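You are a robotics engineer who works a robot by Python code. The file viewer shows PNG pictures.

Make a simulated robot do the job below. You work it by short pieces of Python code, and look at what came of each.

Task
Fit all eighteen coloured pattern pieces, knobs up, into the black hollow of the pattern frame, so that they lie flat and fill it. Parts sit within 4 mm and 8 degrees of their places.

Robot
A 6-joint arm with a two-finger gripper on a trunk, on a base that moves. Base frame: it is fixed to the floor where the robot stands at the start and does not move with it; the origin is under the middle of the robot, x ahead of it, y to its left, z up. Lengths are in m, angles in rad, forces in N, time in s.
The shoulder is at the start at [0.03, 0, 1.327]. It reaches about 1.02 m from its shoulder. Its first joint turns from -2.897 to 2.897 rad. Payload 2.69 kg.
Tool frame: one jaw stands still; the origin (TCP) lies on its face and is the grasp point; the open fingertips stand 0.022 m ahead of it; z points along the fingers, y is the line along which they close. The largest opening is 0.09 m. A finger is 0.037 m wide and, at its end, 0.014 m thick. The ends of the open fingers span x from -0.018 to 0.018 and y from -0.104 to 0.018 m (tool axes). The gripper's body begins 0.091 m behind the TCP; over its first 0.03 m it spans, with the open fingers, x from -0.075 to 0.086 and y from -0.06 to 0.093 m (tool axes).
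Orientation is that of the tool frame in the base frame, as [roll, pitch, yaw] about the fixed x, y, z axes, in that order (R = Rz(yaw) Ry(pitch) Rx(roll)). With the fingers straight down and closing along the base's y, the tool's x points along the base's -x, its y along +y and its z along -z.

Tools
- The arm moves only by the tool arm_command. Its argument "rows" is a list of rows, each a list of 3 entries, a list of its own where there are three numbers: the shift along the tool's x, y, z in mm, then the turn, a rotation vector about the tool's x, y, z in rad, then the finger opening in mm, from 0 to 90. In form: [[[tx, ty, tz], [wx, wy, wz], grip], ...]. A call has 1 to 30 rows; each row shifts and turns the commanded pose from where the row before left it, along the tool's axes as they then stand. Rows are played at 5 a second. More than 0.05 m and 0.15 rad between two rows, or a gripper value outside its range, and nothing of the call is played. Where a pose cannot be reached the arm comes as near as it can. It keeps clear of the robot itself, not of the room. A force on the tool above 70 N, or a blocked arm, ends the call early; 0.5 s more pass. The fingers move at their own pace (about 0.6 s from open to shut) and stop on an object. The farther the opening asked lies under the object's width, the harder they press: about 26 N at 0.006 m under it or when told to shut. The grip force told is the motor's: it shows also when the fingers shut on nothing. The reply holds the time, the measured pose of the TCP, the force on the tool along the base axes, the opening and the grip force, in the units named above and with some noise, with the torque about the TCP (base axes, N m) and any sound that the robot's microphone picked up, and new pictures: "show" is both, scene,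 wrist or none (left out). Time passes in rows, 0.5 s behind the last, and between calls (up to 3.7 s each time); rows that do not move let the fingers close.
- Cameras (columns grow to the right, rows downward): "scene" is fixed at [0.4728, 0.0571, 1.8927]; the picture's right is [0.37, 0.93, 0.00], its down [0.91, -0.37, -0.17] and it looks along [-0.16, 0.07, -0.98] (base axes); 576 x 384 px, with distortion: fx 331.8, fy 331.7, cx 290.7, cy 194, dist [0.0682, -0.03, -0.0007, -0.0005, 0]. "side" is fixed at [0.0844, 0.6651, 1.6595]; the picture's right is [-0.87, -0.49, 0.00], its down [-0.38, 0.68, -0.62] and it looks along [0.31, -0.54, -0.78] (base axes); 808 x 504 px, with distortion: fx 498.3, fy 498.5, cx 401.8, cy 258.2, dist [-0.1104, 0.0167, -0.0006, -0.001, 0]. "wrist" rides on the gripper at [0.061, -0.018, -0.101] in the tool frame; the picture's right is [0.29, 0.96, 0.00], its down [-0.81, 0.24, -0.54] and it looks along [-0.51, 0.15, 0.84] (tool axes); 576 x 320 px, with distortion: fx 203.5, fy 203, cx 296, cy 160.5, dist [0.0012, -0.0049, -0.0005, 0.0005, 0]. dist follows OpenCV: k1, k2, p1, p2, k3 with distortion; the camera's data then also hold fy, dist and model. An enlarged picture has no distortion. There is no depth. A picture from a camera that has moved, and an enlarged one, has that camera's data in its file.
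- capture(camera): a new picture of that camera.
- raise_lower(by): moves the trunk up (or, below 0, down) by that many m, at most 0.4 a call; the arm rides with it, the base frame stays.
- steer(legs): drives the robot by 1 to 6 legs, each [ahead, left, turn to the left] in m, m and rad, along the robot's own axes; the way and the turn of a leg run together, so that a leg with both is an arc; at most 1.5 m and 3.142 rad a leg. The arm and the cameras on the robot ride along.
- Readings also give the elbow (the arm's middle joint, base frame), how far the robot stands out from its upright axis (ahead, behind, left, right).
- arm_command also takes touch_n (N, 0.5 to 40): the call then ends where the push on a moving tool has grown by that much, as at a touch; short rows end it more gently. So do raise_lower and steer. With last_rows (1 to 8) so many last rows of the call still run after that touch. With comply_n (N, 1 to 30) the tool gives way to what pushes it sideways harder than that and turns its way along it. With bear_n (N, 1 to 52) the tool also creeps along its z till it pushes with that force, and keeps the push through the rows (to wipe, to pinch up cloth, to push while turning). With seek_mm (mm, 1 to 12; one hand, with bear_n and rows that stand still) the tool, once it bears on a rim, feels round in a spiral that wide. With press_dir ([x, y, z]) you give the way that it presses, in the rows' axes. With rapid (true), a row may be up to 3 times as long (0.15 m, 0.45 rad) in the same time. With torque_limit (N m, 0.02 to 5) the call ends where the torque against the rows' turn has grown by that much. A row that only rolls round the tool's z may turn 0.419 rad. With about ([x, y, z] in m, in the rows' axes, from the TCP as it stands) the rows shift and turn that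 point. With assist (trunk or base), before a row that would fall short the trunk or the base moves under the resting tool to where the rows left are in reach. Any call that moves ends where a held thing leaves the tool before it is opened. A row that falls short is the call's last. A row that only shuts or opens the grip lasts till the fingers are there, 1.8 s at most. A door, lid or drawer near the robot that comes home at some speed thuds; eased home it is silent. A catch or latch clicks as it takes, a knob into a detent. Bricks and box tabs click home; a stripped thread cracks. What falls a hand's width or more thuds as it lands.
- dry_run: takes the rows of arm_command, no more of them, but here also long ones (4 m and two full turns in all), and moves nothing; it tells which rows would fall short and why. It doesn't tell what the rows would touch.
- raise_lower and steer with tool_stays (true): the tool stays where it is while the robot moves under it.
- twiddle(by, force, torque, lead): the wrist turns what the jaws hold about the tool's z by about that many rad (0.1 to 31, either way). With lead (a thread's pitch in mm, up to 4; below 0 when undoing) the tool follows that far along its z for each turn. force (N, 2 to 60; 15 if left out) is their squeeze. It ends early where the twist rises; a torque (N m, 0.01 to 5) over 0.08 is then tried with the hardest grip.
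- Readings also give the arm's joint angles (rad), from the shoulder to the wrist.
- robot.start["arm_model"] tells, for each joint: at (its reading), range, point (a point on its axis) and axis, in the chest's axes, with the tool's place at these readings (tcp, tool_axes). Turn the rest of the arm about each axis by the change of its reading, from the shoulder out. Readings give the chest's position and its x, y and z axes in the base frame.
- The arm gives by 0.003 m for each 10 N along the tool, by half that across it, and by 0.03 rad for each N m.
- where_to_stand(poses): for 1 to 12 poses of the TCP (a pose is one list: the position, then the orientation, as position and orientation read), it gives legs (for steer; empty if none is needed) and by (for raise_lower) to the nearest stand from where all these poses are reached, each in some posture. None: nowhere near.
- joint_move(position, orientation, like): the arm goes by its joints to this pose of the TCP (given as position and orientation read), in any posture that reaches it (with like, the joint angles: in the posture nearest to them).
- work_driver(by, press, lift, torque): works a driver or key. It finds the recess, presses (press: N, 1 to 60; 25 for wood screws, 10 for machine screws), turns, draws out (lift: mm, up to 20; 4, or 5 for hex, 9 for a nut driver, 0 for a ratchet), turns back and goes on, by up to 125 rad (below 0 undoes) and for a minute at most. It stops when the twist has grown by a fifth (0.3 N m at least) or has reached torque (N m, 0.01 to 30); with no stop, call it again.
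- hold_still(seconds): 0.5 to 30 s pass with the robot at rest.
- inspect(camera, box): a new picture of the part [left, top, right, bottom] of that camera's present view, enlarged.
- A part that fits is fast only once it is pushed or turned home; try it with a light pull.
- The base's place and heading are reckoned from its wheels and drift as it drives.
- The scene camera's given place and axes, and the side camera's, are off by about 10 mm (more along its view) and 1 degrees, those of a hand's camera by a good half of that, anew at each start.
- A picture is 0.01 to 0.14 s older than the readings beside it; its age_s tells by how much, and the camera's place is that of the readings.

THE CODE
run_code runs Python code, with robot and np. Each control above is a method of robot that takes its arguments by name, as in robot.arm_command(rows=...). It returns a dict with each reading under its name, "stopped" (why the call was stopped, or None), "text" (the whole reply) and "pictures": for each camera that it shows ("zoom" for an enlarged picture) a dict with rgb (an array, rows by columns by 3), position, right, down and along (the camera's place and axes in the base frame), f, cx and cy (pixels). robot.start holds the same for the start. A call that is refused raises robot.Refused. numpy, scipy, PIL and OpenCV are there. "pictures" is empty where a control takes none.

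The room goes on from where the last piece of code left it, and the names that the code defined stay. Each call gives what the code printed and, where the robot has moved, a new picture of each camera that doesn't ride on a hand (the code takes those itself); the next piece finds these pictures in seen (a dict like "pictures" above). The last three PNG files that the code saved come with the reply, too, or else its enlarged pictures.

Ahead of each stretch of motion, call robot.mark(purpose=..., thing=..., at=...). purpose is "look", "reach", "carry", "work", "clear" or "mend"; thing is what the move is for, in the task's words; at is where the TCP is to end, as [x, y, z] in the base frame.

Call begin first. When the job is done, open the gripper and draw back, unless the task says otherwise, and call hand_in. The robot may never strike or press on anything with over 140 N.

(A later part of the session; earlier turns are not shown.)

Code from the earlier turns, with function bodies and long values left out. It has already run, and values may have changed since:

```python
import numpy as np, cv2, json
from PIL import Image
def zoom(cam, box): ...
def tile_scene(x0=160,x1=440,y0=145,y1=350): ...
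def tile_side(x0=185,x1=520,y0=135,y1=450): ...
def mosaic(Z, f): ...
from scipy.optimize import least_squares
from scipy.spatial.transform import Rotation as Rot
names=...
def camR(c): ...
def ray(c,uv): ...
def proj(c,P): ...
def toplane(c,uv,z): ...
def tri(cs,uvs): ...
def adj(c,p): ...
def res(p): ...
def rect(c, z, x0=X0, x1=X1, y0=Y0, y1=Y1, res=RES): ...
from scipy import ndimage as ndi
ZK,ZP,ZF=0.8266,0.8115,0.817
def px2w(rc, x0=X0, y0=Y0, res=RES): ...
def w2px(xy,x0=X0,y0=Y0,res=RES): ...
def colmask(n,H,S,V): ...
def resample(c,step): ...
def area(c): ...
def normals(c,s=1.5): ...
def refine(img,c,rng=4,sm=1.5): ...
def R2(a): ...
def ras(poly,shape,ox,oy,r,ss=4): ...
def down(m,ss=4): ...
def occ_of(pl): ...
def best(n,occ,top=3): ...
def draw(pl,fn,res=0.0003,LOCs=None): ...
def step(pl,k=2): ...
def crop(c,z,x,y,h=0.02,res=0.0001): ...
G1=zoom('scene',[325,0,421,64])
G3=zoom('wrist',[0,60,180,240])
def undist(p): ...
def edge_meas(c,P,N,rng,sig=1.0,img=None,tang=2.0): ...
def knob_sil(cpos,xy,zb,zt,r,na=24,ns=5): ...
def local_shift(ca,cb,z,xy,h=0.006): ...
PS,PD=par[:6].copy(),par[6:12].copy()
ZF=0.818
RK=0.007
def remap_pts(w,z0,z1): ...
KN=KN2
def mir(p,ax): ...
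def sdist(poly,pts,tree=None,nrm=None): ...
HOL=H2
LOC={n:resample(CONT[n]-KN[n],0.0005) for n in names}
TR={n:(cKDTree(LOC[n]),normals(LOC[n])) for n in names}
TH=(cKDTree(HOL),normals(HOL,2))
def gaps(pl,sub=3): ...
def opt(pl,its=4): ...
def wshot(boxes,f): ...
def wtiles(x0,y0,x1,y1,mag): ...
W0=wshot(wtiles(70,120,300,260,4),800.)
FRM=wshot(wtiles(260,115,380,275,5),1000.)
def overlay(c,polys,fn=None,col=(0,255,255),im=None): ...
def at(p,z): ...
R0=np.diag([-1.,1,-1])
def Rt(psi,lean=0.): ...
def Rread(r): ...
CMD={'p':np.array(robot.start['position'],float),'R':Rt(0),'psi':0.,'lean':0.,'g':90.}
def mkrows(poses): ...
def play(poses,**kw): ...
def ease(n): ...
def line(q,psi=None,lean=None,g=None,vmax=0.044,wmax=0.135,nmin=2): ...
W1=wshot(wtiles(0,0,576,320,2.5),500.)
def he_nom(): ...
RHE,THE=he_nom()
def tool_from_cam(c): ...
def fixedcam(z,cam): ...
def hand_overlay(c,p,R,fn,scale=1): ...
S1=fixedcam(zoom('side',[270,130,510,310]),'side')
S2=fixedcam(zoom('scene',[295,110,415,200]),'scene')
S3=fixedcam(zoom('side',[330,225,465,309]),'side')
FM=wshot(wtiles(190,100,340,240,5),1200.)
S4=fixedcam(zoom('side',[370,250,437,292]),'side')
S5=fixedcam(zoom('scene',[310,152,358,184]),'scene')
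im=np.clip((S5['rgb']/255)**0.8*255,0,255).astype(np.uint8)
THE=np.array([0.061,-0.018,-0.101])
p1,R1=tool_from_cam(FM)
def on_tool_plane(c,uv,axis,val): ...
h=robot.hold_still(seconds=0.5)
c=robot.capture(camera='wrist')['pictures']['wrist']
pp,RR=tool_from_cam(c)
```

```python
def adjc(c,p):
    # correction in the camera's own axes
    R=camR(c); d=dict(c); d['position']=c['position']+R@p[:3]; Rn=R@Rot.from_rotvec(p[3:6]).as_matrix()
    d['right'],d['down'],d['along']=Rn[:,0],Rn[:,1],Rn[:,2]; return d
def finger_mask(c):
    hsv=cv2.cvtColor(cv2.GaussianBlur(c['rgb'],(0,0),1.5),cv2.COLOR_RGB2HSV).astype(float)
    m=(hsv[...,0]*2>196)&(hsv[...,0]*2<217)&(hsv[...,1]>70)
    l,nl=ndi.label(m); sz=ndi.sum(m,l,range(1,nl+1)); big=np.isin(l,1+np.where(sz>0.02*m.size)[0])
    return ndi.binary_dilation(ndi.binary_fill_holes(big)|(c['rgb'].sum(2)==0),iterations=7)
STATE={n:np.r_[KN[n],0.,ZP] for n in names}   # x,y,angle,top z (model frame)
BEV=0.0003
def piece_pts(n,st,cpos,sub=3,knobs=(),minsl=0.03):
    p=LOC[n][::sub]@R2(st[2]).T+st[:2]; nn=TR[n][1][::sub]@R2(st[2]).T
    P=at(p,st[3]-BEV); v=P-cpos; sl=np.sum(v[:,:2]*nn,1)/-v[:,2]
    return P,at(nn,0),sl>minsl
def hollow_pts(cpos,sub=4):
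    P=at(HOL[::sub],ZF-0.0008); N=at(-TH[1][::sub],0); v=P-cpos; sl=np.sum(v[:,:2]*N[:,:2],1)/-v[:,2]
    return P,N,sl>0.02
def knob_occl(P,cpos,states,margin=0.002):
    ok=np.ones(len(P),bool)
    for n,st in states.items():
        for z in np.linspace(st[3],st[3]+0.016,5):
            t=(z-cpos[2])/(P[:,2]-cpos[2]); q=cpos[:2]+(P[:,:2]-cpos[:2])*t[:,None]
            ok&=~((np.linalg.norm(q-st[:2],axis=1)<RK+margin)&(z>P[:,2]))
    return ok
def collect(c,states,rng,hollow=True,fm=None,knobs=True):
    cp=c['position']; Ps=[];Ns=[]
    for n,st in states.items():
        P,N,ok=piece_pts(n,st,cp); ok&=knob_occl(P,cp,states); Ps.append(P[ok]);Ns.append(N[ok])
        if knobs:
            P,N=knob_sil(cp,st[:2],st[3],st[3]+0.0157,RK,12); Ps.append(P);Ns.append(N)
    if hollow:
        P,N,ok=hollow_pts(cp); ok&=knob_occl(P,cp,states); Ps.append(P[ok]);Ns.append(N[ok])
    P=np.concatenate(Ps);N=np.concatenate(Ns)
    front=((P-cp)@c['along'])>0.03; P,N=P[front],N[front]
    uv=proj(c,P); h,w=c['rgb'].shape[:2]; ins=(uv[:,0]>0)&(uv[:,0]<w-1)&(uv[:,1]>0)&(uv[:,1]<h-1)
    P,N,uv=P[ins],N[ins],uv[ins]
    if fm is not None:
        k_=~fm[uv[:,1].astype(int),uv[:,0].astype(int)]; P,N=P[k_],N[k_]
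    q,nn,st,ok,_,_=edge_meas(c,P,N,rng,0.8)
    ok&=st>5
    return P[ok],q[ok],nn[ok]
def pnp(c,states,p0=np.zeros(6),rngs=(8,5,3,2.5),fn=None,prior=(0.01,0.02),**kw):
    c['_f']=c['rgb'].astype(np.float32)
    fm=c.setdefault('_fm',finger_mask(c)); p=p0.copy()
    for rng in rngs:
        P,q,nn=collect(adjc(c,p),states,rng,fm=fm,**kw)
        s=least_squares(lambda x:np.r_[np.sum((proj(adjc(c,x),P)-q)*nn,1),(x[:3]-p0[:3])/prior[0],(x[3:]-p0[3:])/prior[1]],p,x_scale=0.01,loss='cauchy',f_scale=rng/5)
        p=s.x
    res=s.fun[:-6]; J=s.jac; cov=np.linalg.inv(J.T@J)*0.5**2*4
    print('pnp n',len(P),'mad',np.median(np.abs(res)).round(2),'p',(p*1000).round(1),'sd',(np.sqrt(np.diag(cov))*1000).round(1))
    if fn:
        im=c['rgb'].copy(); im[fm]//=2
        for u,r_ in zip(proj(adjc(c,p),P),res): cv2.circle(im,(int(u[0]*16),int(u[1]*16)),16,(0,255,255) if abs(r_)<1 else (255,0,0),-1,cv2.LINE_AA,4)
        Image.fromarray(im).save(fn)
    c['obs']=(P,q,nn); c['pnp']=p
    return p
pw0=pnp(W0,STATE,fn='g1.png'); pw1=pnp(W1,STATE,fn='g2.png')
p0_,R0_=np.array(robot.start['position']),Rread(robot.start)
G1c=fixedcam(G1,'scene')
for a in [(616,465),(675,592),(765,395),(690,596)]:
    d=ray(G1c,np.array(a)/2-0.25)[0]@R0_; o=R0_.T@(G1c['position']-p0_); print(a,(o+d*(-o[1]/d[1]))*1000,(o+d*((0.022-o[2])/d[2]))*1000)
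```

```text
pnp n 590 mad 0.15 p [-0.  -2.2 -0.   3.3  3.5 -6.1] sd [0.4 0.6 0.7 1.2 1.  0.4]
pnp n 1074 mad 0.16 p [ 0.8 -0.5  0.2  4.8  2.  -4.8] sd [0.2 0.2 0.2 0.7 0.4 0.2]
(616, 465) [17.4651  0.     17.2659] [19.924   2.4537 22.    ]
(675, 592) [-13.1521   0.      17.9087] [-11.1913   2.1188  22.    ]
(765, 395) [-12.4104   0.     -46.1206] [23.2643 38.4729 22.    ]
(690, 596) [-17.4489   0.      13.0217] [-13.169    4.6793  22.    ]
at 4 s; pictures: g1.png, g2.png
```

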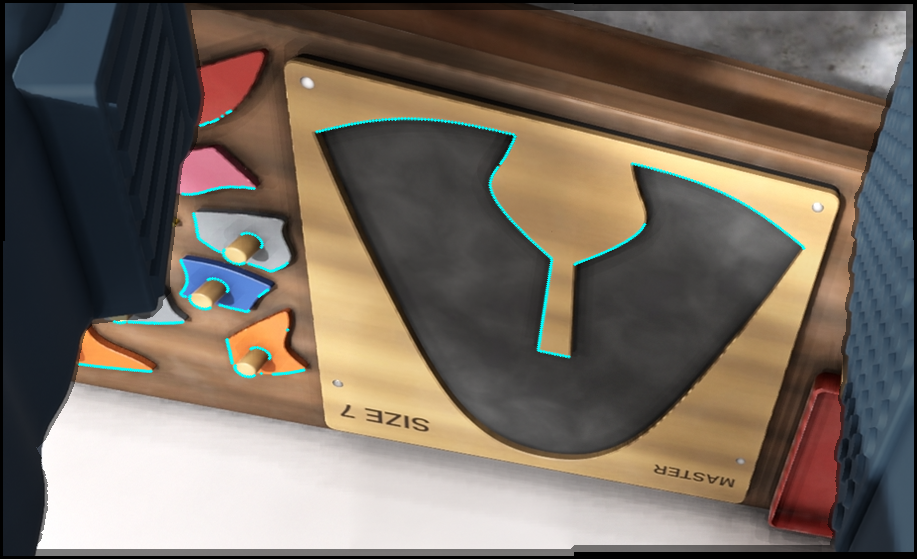

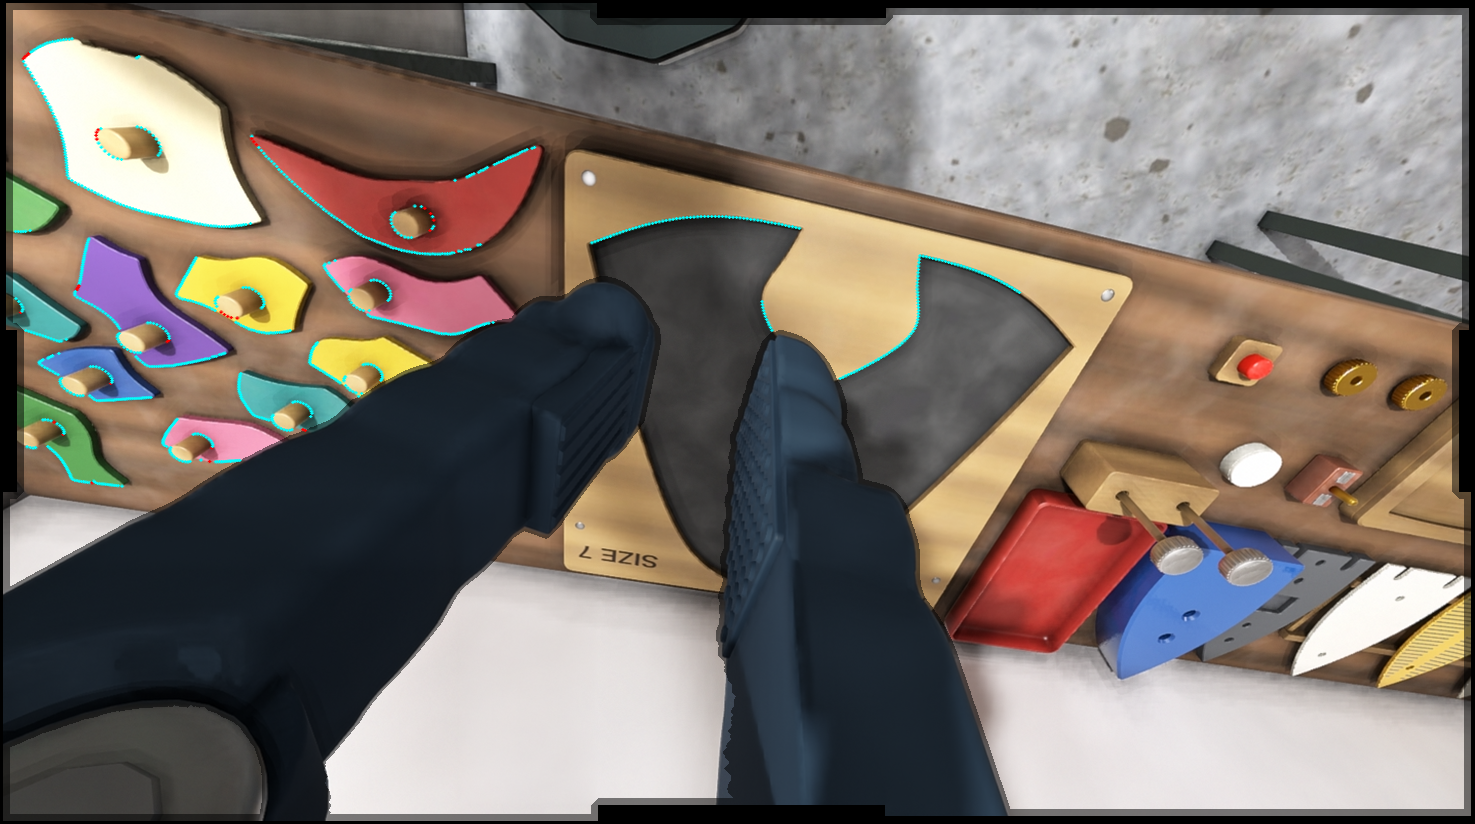

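```python
def in_nomtool(c,pn,P):
    # coordinates in a tool frame tied to the fitted camera by the nominal hand-eye
    p,R=tool_from_cam(adjc(c,pn)); return R.T@(P-p)*1000
Fa=adjc(FRM,pw0)
for a,b in [((198,82),(616,465)),((105,712),(765,395)),((125,338),(675,592))]:
    P,e=tri([Fa,G1c],[a,np.array(b)/2-0.25]); print('fixed',in_nomtool(FRM,pw0,P).round(1),round(e*1000,1),'reading frame',(R0_.T@(P-p0_)*1000).round(1))
Fb=adjc(FM,pw1)
for a,b in [((140,372),(488,93)),((315,203),(460,262)),((368,155),(460,326))]:
    P,e=tri([Fb,S4],[a,b]); print('moving',in_nomtool(FM,pw1,P).round(1),round(e*1000,1))
G6=fixedcam(zoom('side',[362,262,429,304]),'side'); Image.fromarray(np.clip((G6['rgb']/255)**0.6*255,0,255).astype(np.uint8)).save('g2.png')
Image.fromarray(G1['rgb'][130:320,280:440]).resize((960,1140),Image.BICUBIC).save('g1.png')
```

```text
fixed [12.1 -0.8 13.1] 0.3 reading frame [15.9 -2.  14.1]
fixed [-18.1  -1.1 -51.3] 0.2 reading frame [-14.5  -2.  -50.2]
fixed [-22.5  -2.5   5.6] 2.1 reading frame [-18.7  -3.5   6.8]
moving [ 12.5 -35.7 -37.9] 0.3
moving [ 11.2 -31.1  -6.4] 0.3
moving [ 12.7 -28.5   3.5] 0.7
at 4 s; pictures: g2.png, g1.png
```

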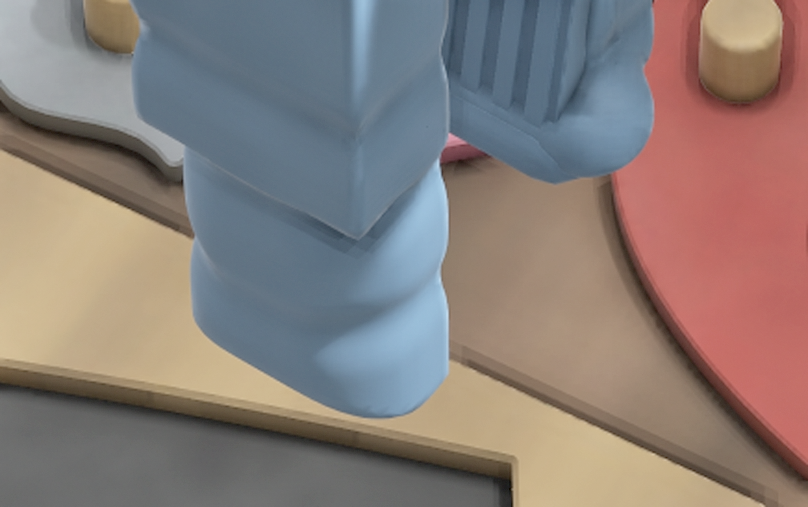

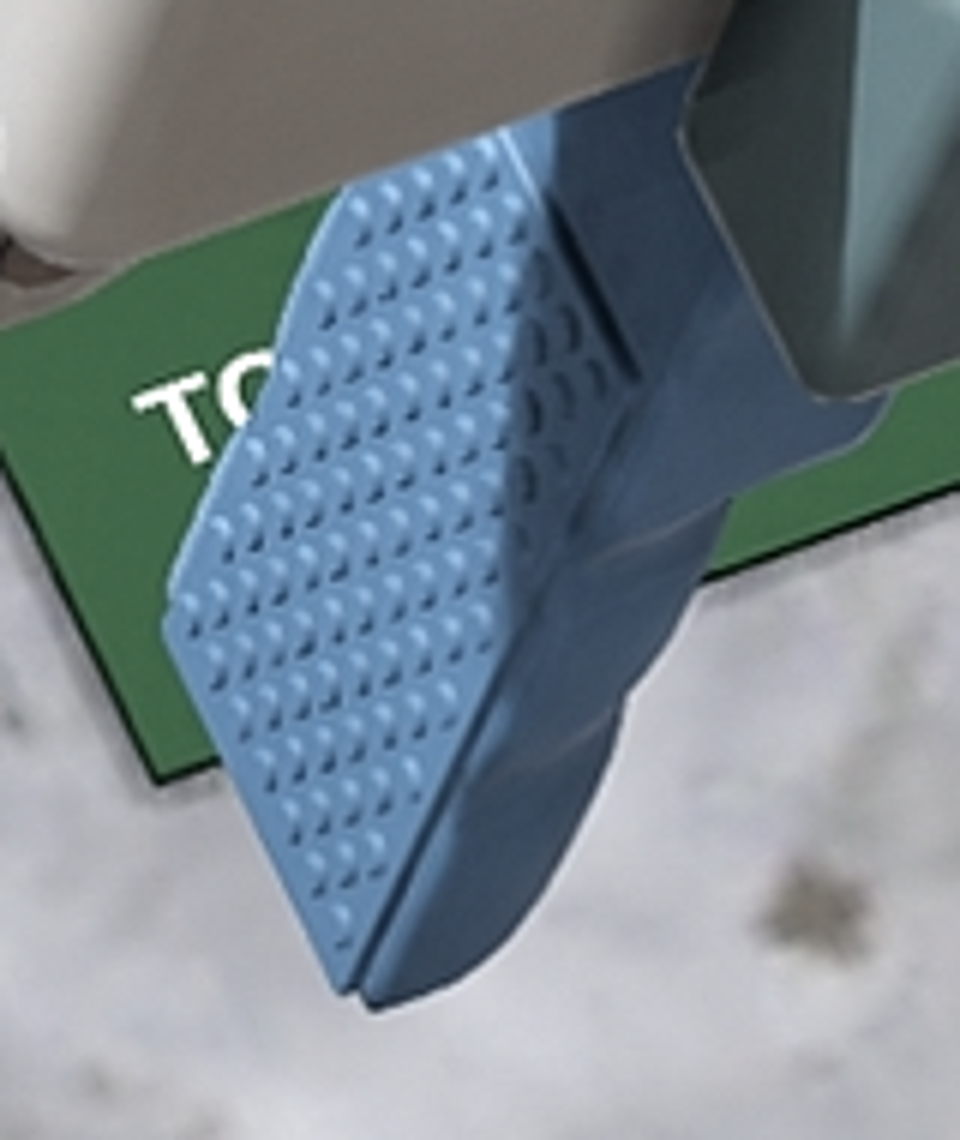

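```python
G3a=adjc(G3,pw0)
P,e=tri([G3a,G1c],[np.array((290,195))/2,np.array((258,673))/2]); print('bulb open',in_nomtool(G3,pw0,P).round(1),e)
P,e=tri([Fb,S4],[(243,160),(495,262)]); print('bulb 25',in_nomtool(FM,pw1,P).round(1),e)
a=on_tool_plane(G3,np.array([(378,303),(410,170),(428,140)])/2,0,0.012)[:,1:]*1000
b=on_tool_plane(FM,[(140,372),(315,203),(368,155)],0,0.012)[:,1:]*1000
print(a,b)
s=least_squares(lambda x:((a-x[:2])@R2(x[2]).T+x[:2]-b).ravel(),[-45,-100,-0.7]); print('hinge',s.x,s.fun)
# tangent lines in the y-z plane from silhouettes
pN,RN=tool_from_cam(Fb)
def yz_line(c,uv):
    d=ray(c,uv)@RN; o=RN.T@(c['position']-pN); n=np.cross(d[0],d[1]); n/=np.linalg.norm(n[1:]); return n, n@o*1000
print('moving side',yz_line(S4,[(460,326),(355,283)]))
print('moving wrist',yz_line(Fb,[(368,180),(333,385)]))
print('fixed side',yz_line(G6,[(215,345),(335,408)]))
print('fixed wrist',yz_line(Fb,[(640,210),(570,410)]))
```

```text
bulb open [  -6.9 -103.4   -9.5] 0.009391071965394498
bulb 25 [ 11.1 -38.7   0.5] 0.0013935919769274873
[[-72.3603 -42.2791]
 [-88.3792 -16.4861]
 [-92.6388  -7.6756]] [[-35.841  -36.8237]
 [-30.9048  -8.5156]
 [-28.5907   3.3701]]
hinge [-47.1532 -88.8876  -0.7122] [ 0.0648 -0.3115 -0.142   1.3723  0.0772 -1.0608]
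moving side (array([-0.1027, -0.8317, -0.5553]), np.float64(20.145844767699252))
moving wrist (array([-0.0241, -0.9941, -0.1085]), np.float64(27.385635879575077))
fixed side (array([0.0305, 0.8724, 0.4887]), np.float64(18.311681113268158))
fixed wrist (array([ 0.0119, -0.9887,  0.1502]), np.float64(3.350120096070819))
at 4 s; pictures: none, as the robot has not moved
```

```python
TOFF=np.array([-0.003,-0.0014,-0.0075])   # true TCP in the camera-tied nominal tool frame
def tcp_model(c,pn=None):
    p,R=tool_from_cam(adjc(c,c['pnp'] if pn is None else pn)); return p+R@TOFF,R
def yawof(R): return np.arctan2(-R[0,1],R[1,1])
for c,cm in ((W0,np.array(robot.start['position'])),(W1,CMD['p'])):
    p,R=tcp_model(c); print(p,(p-cm)*1000,np.degrees(Rot.from_matrix(R@R0.T).as_rotvec()))
p,R=tcp_model(W1); OFF=p-CMD['p']
n='greyA'; psi=np.radians(-35)
def grasp_xy(n,psi,clear=0.001,dx=0.0):
    return STATE[n][:2]+(Rt(psi)@np.array([dx,RK+clear,0]))[:2]
tgt=np.r_[grasp_xy(n,psi),ZP+0.05]-OFF
ps=line(tgt,psi=psi,g=21)
print(tgt,robot.dry_run(rows=mkrows(ps))['text'])
r=play(ps)
W2=wshot(wtiles(0,0,576,320,2.5),500.)
pw2=pnp(W2,STATE,p0=pw1,rngs=(14,8,5,3,2.5),fn='g1.png')
p,R=tcp_model(W2); print(p,(p-CMD['p'])*1000,(p-r['position'])*1000,np.degrees(Rot.from_matrix(R@Rt(psi).T).as_rotvec()))
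def side_at(P,w=135,h=84):
    c=robot.start['pictures']['side']; q=(np.array(P)-c['position'])@camR(c); x=q[:2]/q[2]; r2=x@x; x=x*(1+c['dist'][0]*r2+c['dist'][1]*r2**2)
    u=x[0]*c['f']+c['cx']; v=x[1]*c['f']+c['cy']
    return fixedcam(zoom('side',[u-w/2,v-h/2,u+w/2,v+h/2]),'side')
SS2=side_at(p+[0,0,-0.01],67,42); Image.fromarray(np.clip((SS2['rgb']/255)**0.7*255,0,255).astype(np.uint8)).resize((1212,760),Image.LANCZOS).save('g2.png')
```

```text
[0.0837 0.4548 1.1478] [-0.7636 -2.4455  6.4373] [-0.1066  0.1782  0.3677]
[0.3343 0.2622 1.0199] [-0.7451 -2.8273  9.9077] [-0.3207  0.0614 -4.4575]
[0.4754 0.1245 0.8516] every row is in reach
t 5.6 pos [0.473, 0.1239, 0.8533] err [-2.4 -0.6  1.7] [ 0.04 -0.1   0.02] F [0.3, -1.0, 0.7] gap 0.0205 0.1 stop None
pnp n 688 mad 0.35 p [ 2.5 -0.8  0.4  4.9  0.4 -5.5] sd [0.1 0.1 0.1 0.5 0.5 0.4]
[0.4754 0.1247 0.86  ] [0.0061 0.2277 8.4169] [2.357  0.8215 6.7092] [0.0275 0.2618 0.4285]
at 6 s; pictures: scene, side, g1.png, g2.png
```

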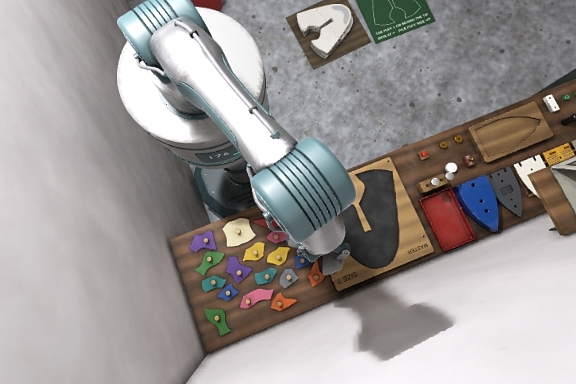

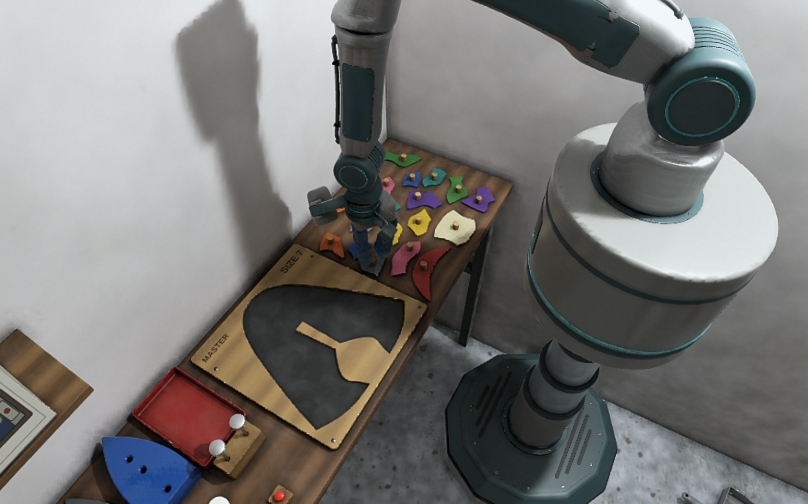

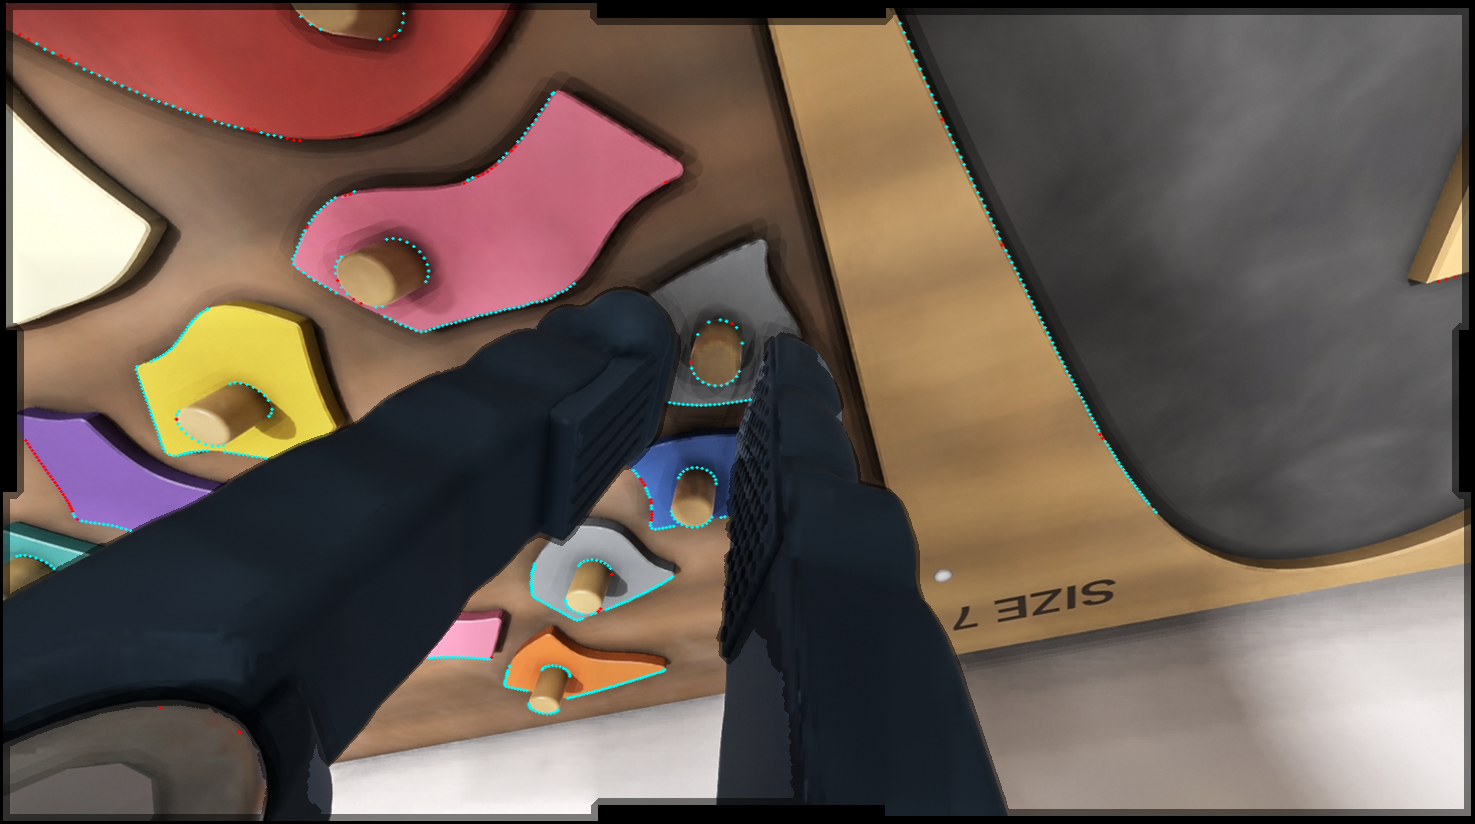

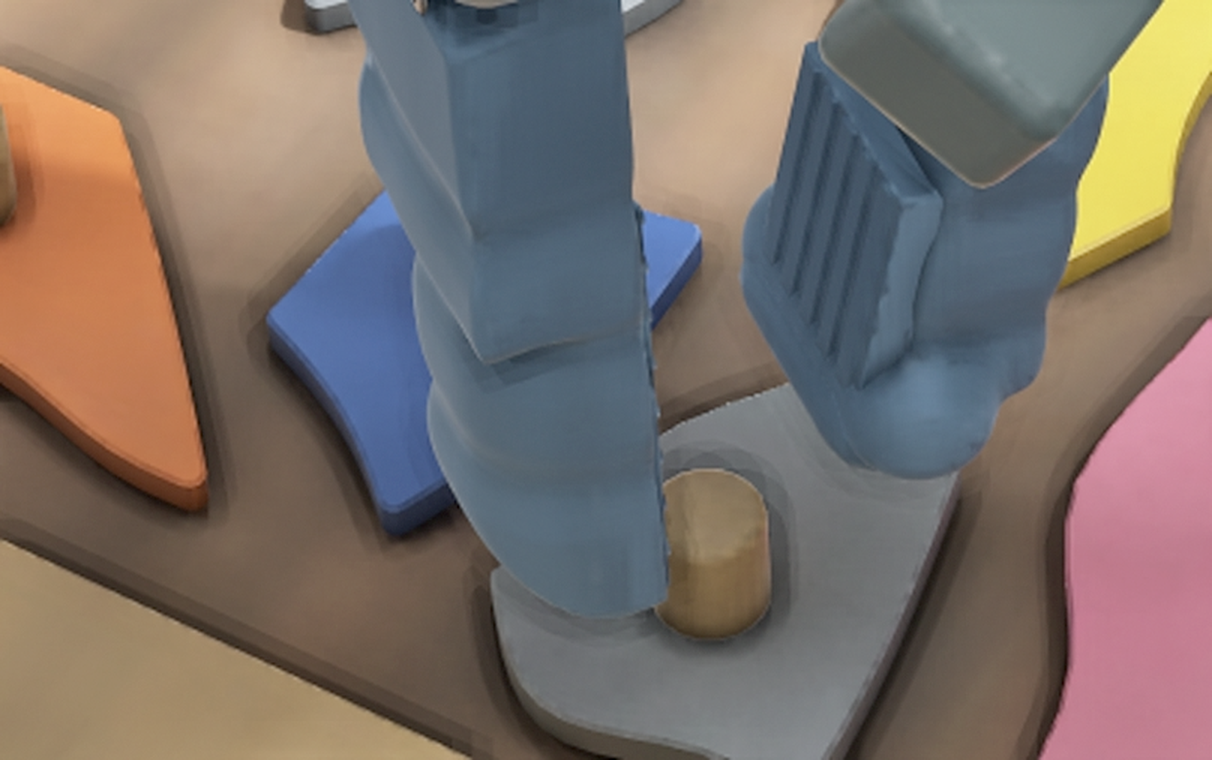

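```python
pT,RT=tcp_model(W2)
def tool_plane_img(c,x,p,R,res=0.0001,y0=-0.05,y1=0.03,z0=-0.04,z1=0.04):
    ys=np.arange(y0,y1,res); zs=np.arange(z0,z1,res); ZZ,YY=np.meshgrid(zs,ys,indexing='ij')
    P=np.c_[np.full(YY.size,x),YY.ravel(),ZZ.ravel()]@R.T+p
    uv=proj(c,P).reshape(*YY.shape,2).astype(np.float32)
    im=cv2.remap(c['rgb'],uv[...,0],uv[...,1],cv2.INTER_CUBIC); im=np.clip((im/255)**0.6*255,0,255).astype(np.uint8)
    for v in np.arange(-50,41,10):
        cv2.line(im,(int((v/1000-y0)/res),0),(int((v/1000-y0)/res),len(zs)),(255,255,0) if v else (255,0,0),1); cv2.line(im,(0,int((v/1000-z0)/res)),(len(ys),int((v/1000-z0)/res)),(255,255,0) if v else (255,0,0),1)
    return im
FM2=wshot(wtiles(190,100,340,240,5),1200.); FM2a=adjc(FM2,pw2)
SS2=side_at(pT+[0,0,-0.005],100,62)
Image.fromarray(np.concatenate([tool_plane_img(SS2,0.015,pT,RT),tool_plane_img(FM2a,0.015,pT,RT)],1)).save('g1.png')
print('knob in tool',RT.T@(np.r_[STATE['greyA'][:2],ZP]-pT)*1000)
```

```text
knob in tool [ -1.2505 -10.8342  48.5286]
at 6 s; pictures: g1.png
```

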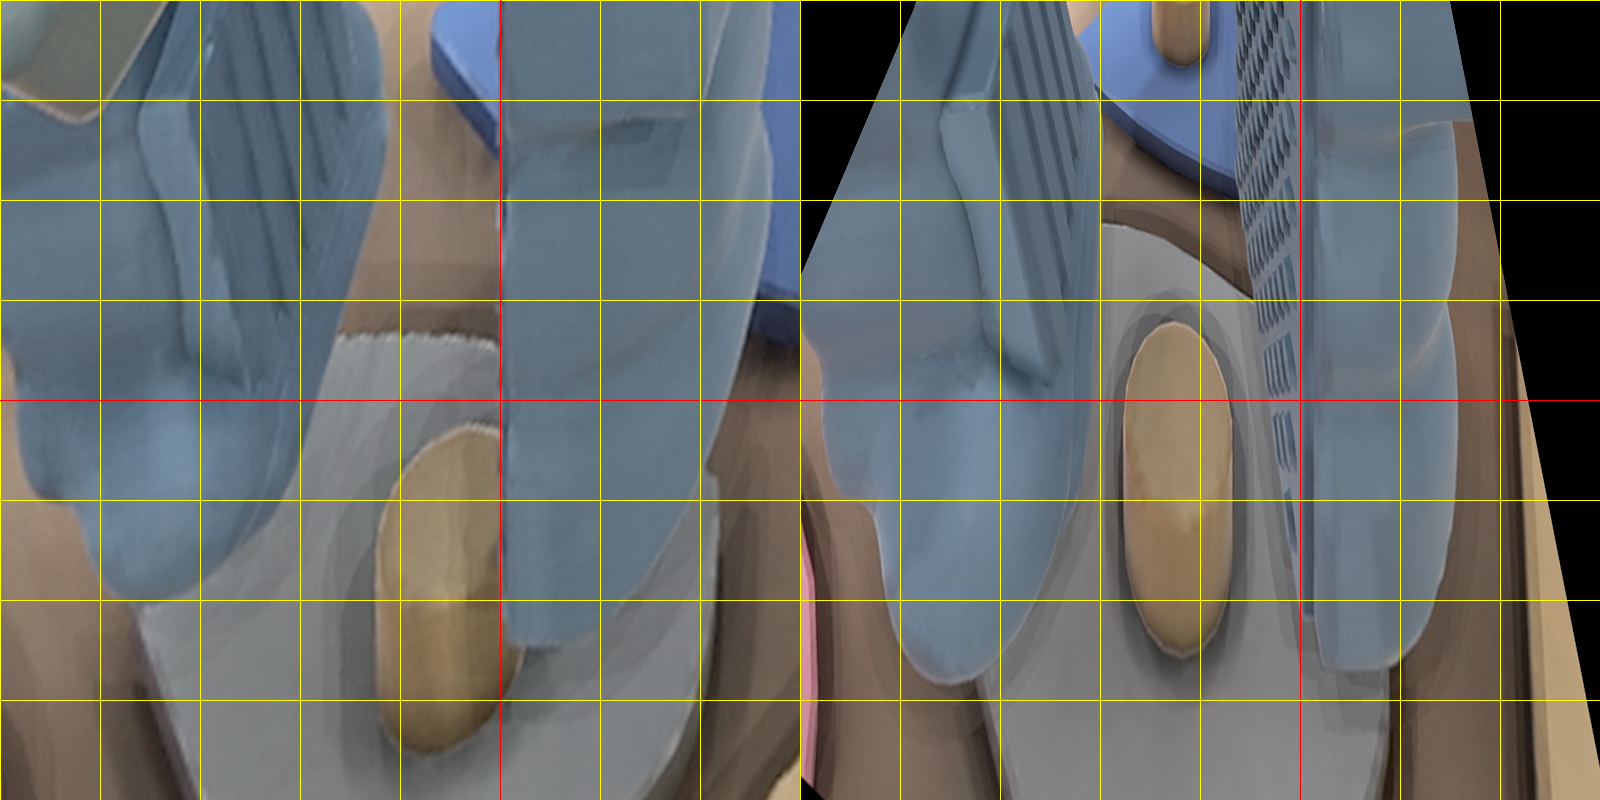

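```python
ERR=np.array(r['position'])-CMD['p']
d=RT@np.array([-0.00125,-0.0028,0]); d[2]=0
base=CMD['p']+d; z0=CMD['p'][2]
ps=[(CMD['p']+d*0.6+[0,0,-0.004],psi,0,21),(base+[0,0,-0.009],psi,0,21),(base+[0,0,-0.014],psi,0,21),(base+[0,0,-0.019],psi,0,21),(base+[0,0,-0.022],psi,0,21)]
ps+=[(base+[0,0,-0.022-0.0007*i],psi,0,21) for i in range(1,11)]
r=play(ps,touch_n=2.0)
print(r['text'])
W3=wshot(wtiles(0,0,576,320,2.5),500.)
pw3=pnp(W3,STATE,p0=pw2,rngs=(8,5,3,2.5))
pT,RT=tcp_model(W3); print(pT,(pT-r['position'])*1000,'knob in tool',RT.T@(np.r_[STATE['greyA'][:2],ZP]-pT)*1000)
FM3=wshot(wtiles(190,100,340,240,5),1200.); Image.fromarray(np.clip((FM3['rgb']/255)**0.7*255,0,255).astype(np.uint8)).save('g1.png')
SS3=side_at(pT+[0,0,-0.01],67,42); Image.fromarray(np.clip((SS3['rgb']/255)**0.7*255,0,255).astype(np.uint8)).save('g2.png')
```

```text
t 6.9 pos [0.4737, 0.1212, 0.8433] err [-1.1 -0.3 20.7] [ 0.14 -0.16  0.24] F [-0.4, 0.1, -0.6] gap 0.0205 0.0 stop stopped in row 4: the force on the tool changed by as much as was asked; the commanded pose now lies on the row's line, as far along as the tool got
time_s: 6.9
position: [0.4737, 0.1212, 0.8433]
orientation: [3.138, 0.001, 2.535]
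contact_force: [-0.4, 0.1, -0.6]
wrist_torque: [-0.04, -0.02, -0.02]
finger_gap: 0.0205
grip_force: 0.0
joint angles: [-0.267, 1.159, 0.0, 1.908, -0.007, 0.07, 0.883]
elbow: [0.4048, 0.1029, 1.456]
joints allow a turn about the tool's z of: [2.269, -4.014]
trunk travel left (down, up): [-0.395, 0.145]
robot x, y, heading: [-0.0012, 0.0043, 0.004]
stands out: [0.59, 0.27, 0.27, 0.27]
chest position: [0.0048, 0.0009, 1.3258]
chest axes: [[1.0, 0.0, -0.0034], [0.0, 1.0, -0.0008], [0.0034, 0.0008, 1.0]]
stopped in row 4: the force on the tool changed by as much as was asked; the commanded pose now lies on the row's line, as far along as the tool got
pnp n 642 mad 0.34 p [ 1.  -0.4  0.5  4.8  2.2 -4.7] sd [0.1 0.1 0.1 0.4 0.5 0.4]
[0.4743 0.1213 0.8492] [0.5847 0.0519 5.9038] knob in tool [-0.0298 -7.4192 37.715 ]
at 7 s; pictures: scene, side, g1.png, g2.png
```

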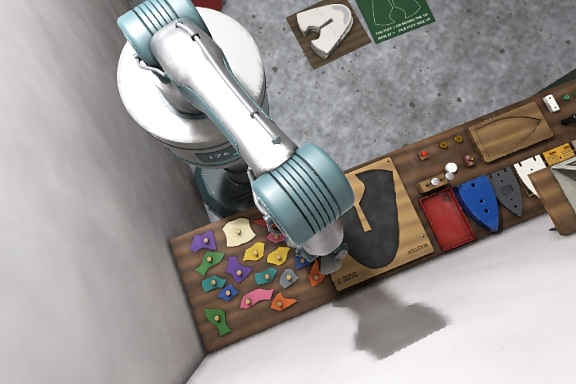

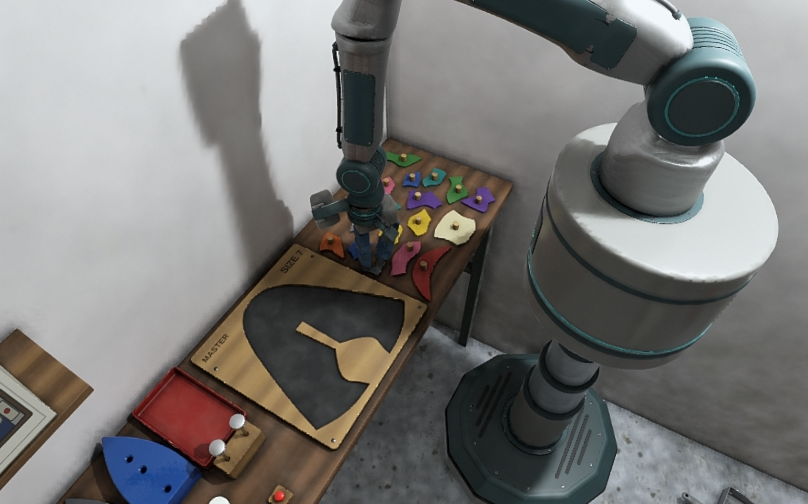

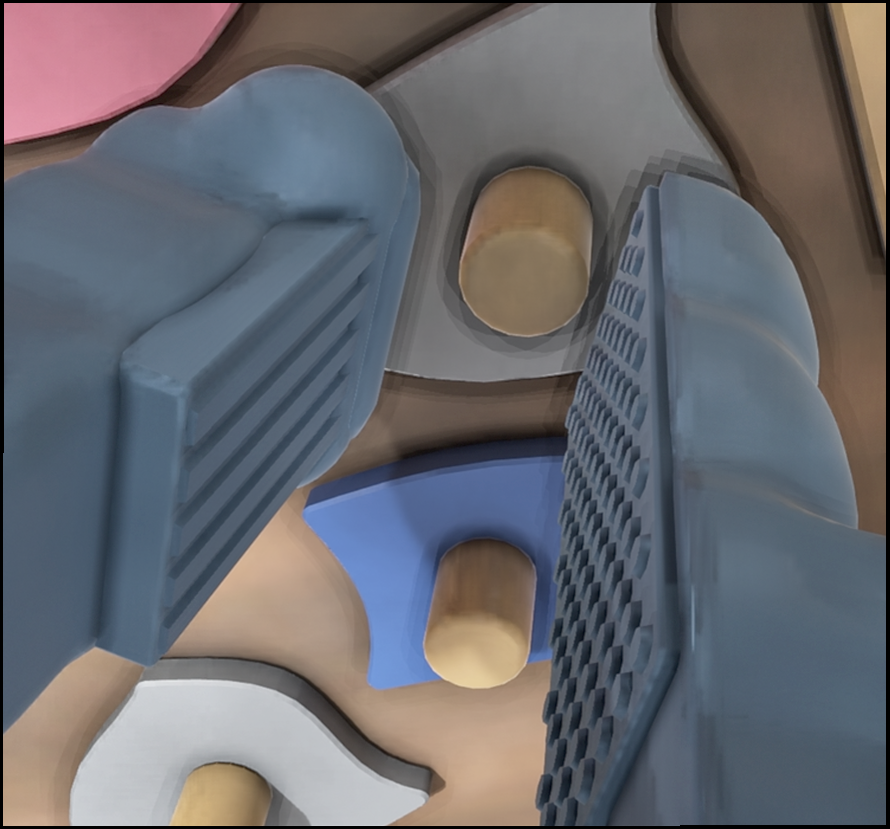

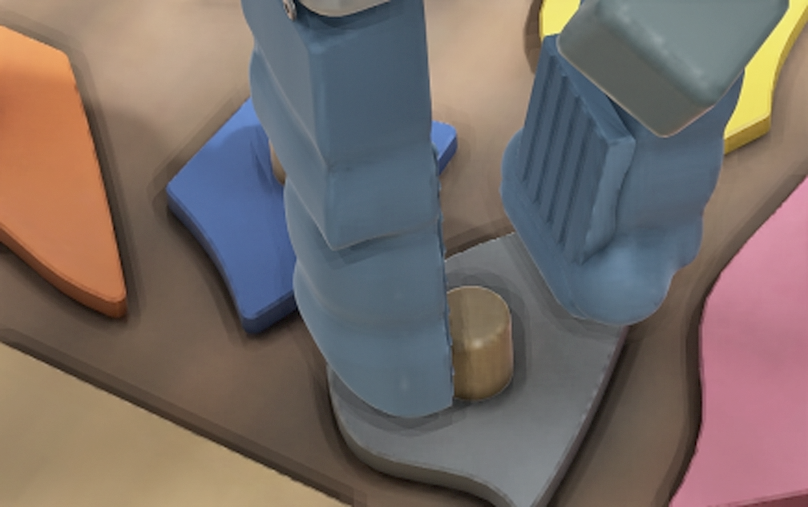

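```python
CMD['p']=np.r_[base[:2],r['position'][2]-0.0012]
d=RT@np.array([0,0.0014,0]); d[2]=0
base=CMD['p']+d
ps=[(base,psi,0,21),(base+[0,0,-0.002],psi,0,21),(base+[0,0,-0.006],psi,0,21),(base+[0,0,-0.010],psi,0,21),(base+[0,0,-0.013],psi,0,21)]
ps+=[(base+[0,0,-0.013-0.0007*i],psi,0,21) for i in range(1,9)]
r=play(ps,touch_n=2.5)
W4=wshot(wtiles(0,0,576,320,2.5),500.)
pw4=pnp(W4,STATE,p0=pw3,rngs=(8,5,3,2.5))
pT,RT=tcp_model(W4); print(pT,(pT-r['position'])*1000,'knob in tool',RT.T@(np.r_[STATE['greyA'][:2],ZP]-pT)*1000)
FM3=wshot(wtiles(190,100,340,240,5),1200.); Image.fromarray(np.clip((FM3['rgb']/255)**0.7*255,0,255).astype(np.uint8)).save('g1.png')
SS3=side_at(pT+[0,0,-0.01],67,42); Image.fromarray(np.clip((SS3['rgb']/255)**0.7*255,0,255).astype(np.uint8)).save('g2.png')
```

```text
t 9.5 pos [0.4753, 0.1204, 0.8284] err [-0.3 -2.2  4.9] [ 0.14 -0.16  0.24] F [0.0, -1.0, 1.7] gap 0.0205 0.1 stop stopped in row 10: the force on the tool changed by as much as was asked; the commanded pose now lies on the row's line, as far along as the tool got
pnp n 587 mad 0.35 p [ 3.3 -0.9  0.6  6.1  0.1 -4.4] sd [0.1 0.1 0.1 0.4 0.5 0.4]
[0.4755 0.1204 0.8345] [ 0.1839 -0.0433  6.1331] knob in tool [ 1.4927 -7.3797 23.0481]
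at 9 s; pictures: scene, side, g1.png, g2.png
```

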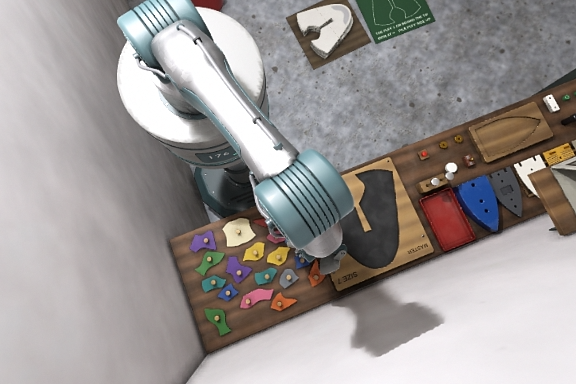

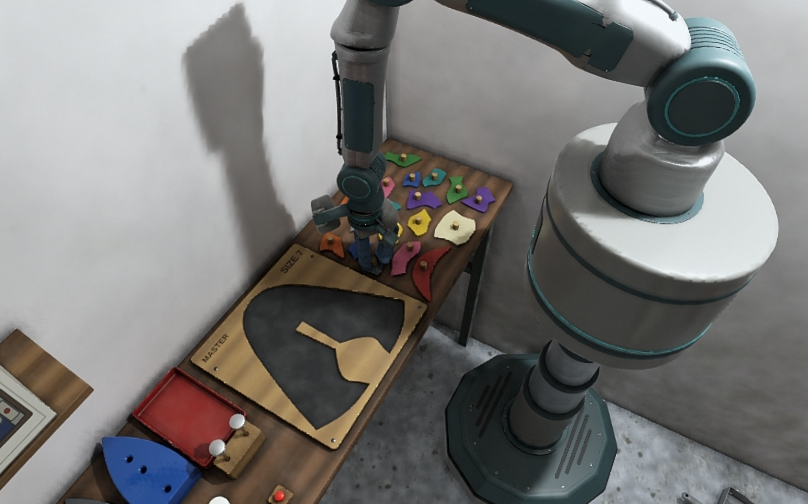

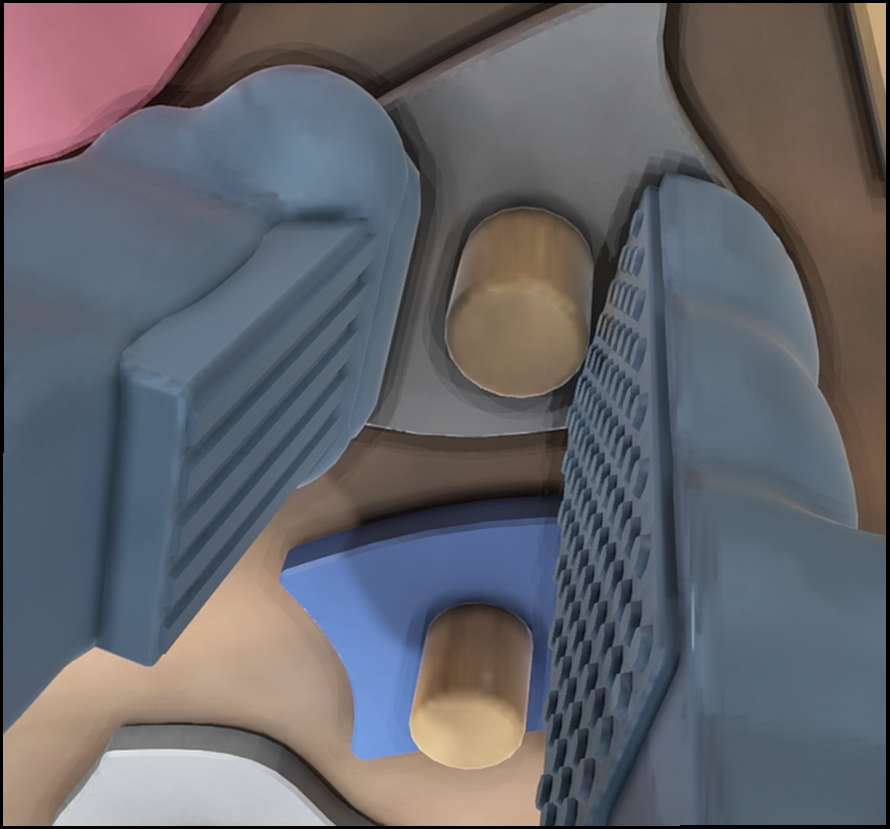

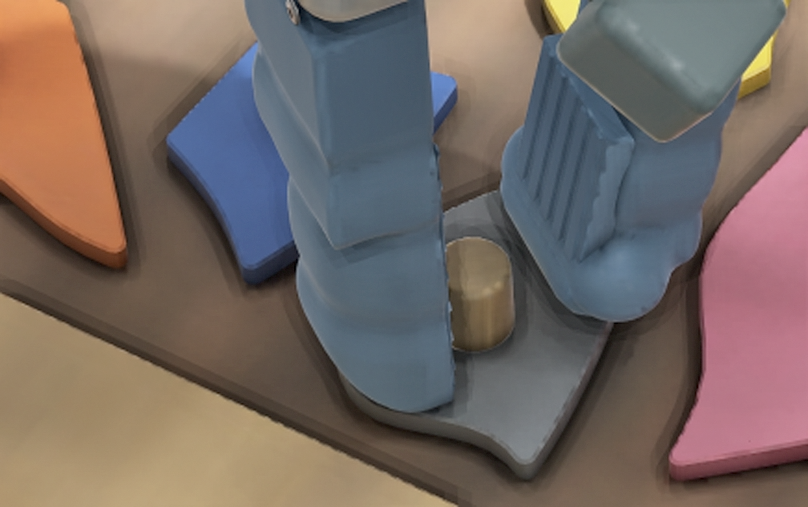

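```python
CMD['p']=np.r_[base[:2],r['position'][2]-0.0012]
ps=[(CMD['p'].copy(),psi,0,10.0)]
r=play(ps)
print(r['text'])
FM3=wshot(wtiles(190,100,340,240,5),1200.); Image.fromarray(np.clip((FM3['rgb']/255)**0.7*255,0,255).astype(np.uint8)).save('g1.png')
SS3=side_at(pT+[0,0,-0.01],67,42); Image.fromarray(np.clip((SS3['rgb']/255)**0.7*255,0,255).astype(np.uint8)).save('g2.png')
```

```text
t 10.0 pos [0.4755, 0.12, 0.8288] err [-0.1 -2.6  1.6] [ 0.14 -0.16  0.24] F [1.5, -0.2, 1.4] gap 0.0132 10.3 stop None
time_s: 10.0
position: [0.4755, 0.12, 0.8288]
orientation: [3.138, 0.001, 2.535]
contact_force: [1.5, -0.2, 1.4]
mean force: [-0.03, -0.17, 1.64]
wrist_torque: [0.03, -0.02, -0.02]
finger_gap: 0.0132
grip_force: 10.3
joint angles: [-0.264, 1.194, 0.0, 1.881, -0.003, 0.061, 0.874]
elbow: [0.4098, 0.1004, 1.441]
joints allow a turn about the tool's z of: [2.269, -4.014]
trunk travel left (down, up): [-0.395, 0.145]
robot x, y, heading: [-0.0012, 0.0043, 0.004]
stands out: [0.592, 0.27, 0.27, 0.27]
chest position: [0.0046, 0.0006, 1.3259]
chest axes: [[1.0, 0.0, -0.0032], [0.0, 1.0, -0.0006], [0.0032, 0.0006, 1.0]]
at 10 s; pictures: scene, side, g1.png, g2.png
```

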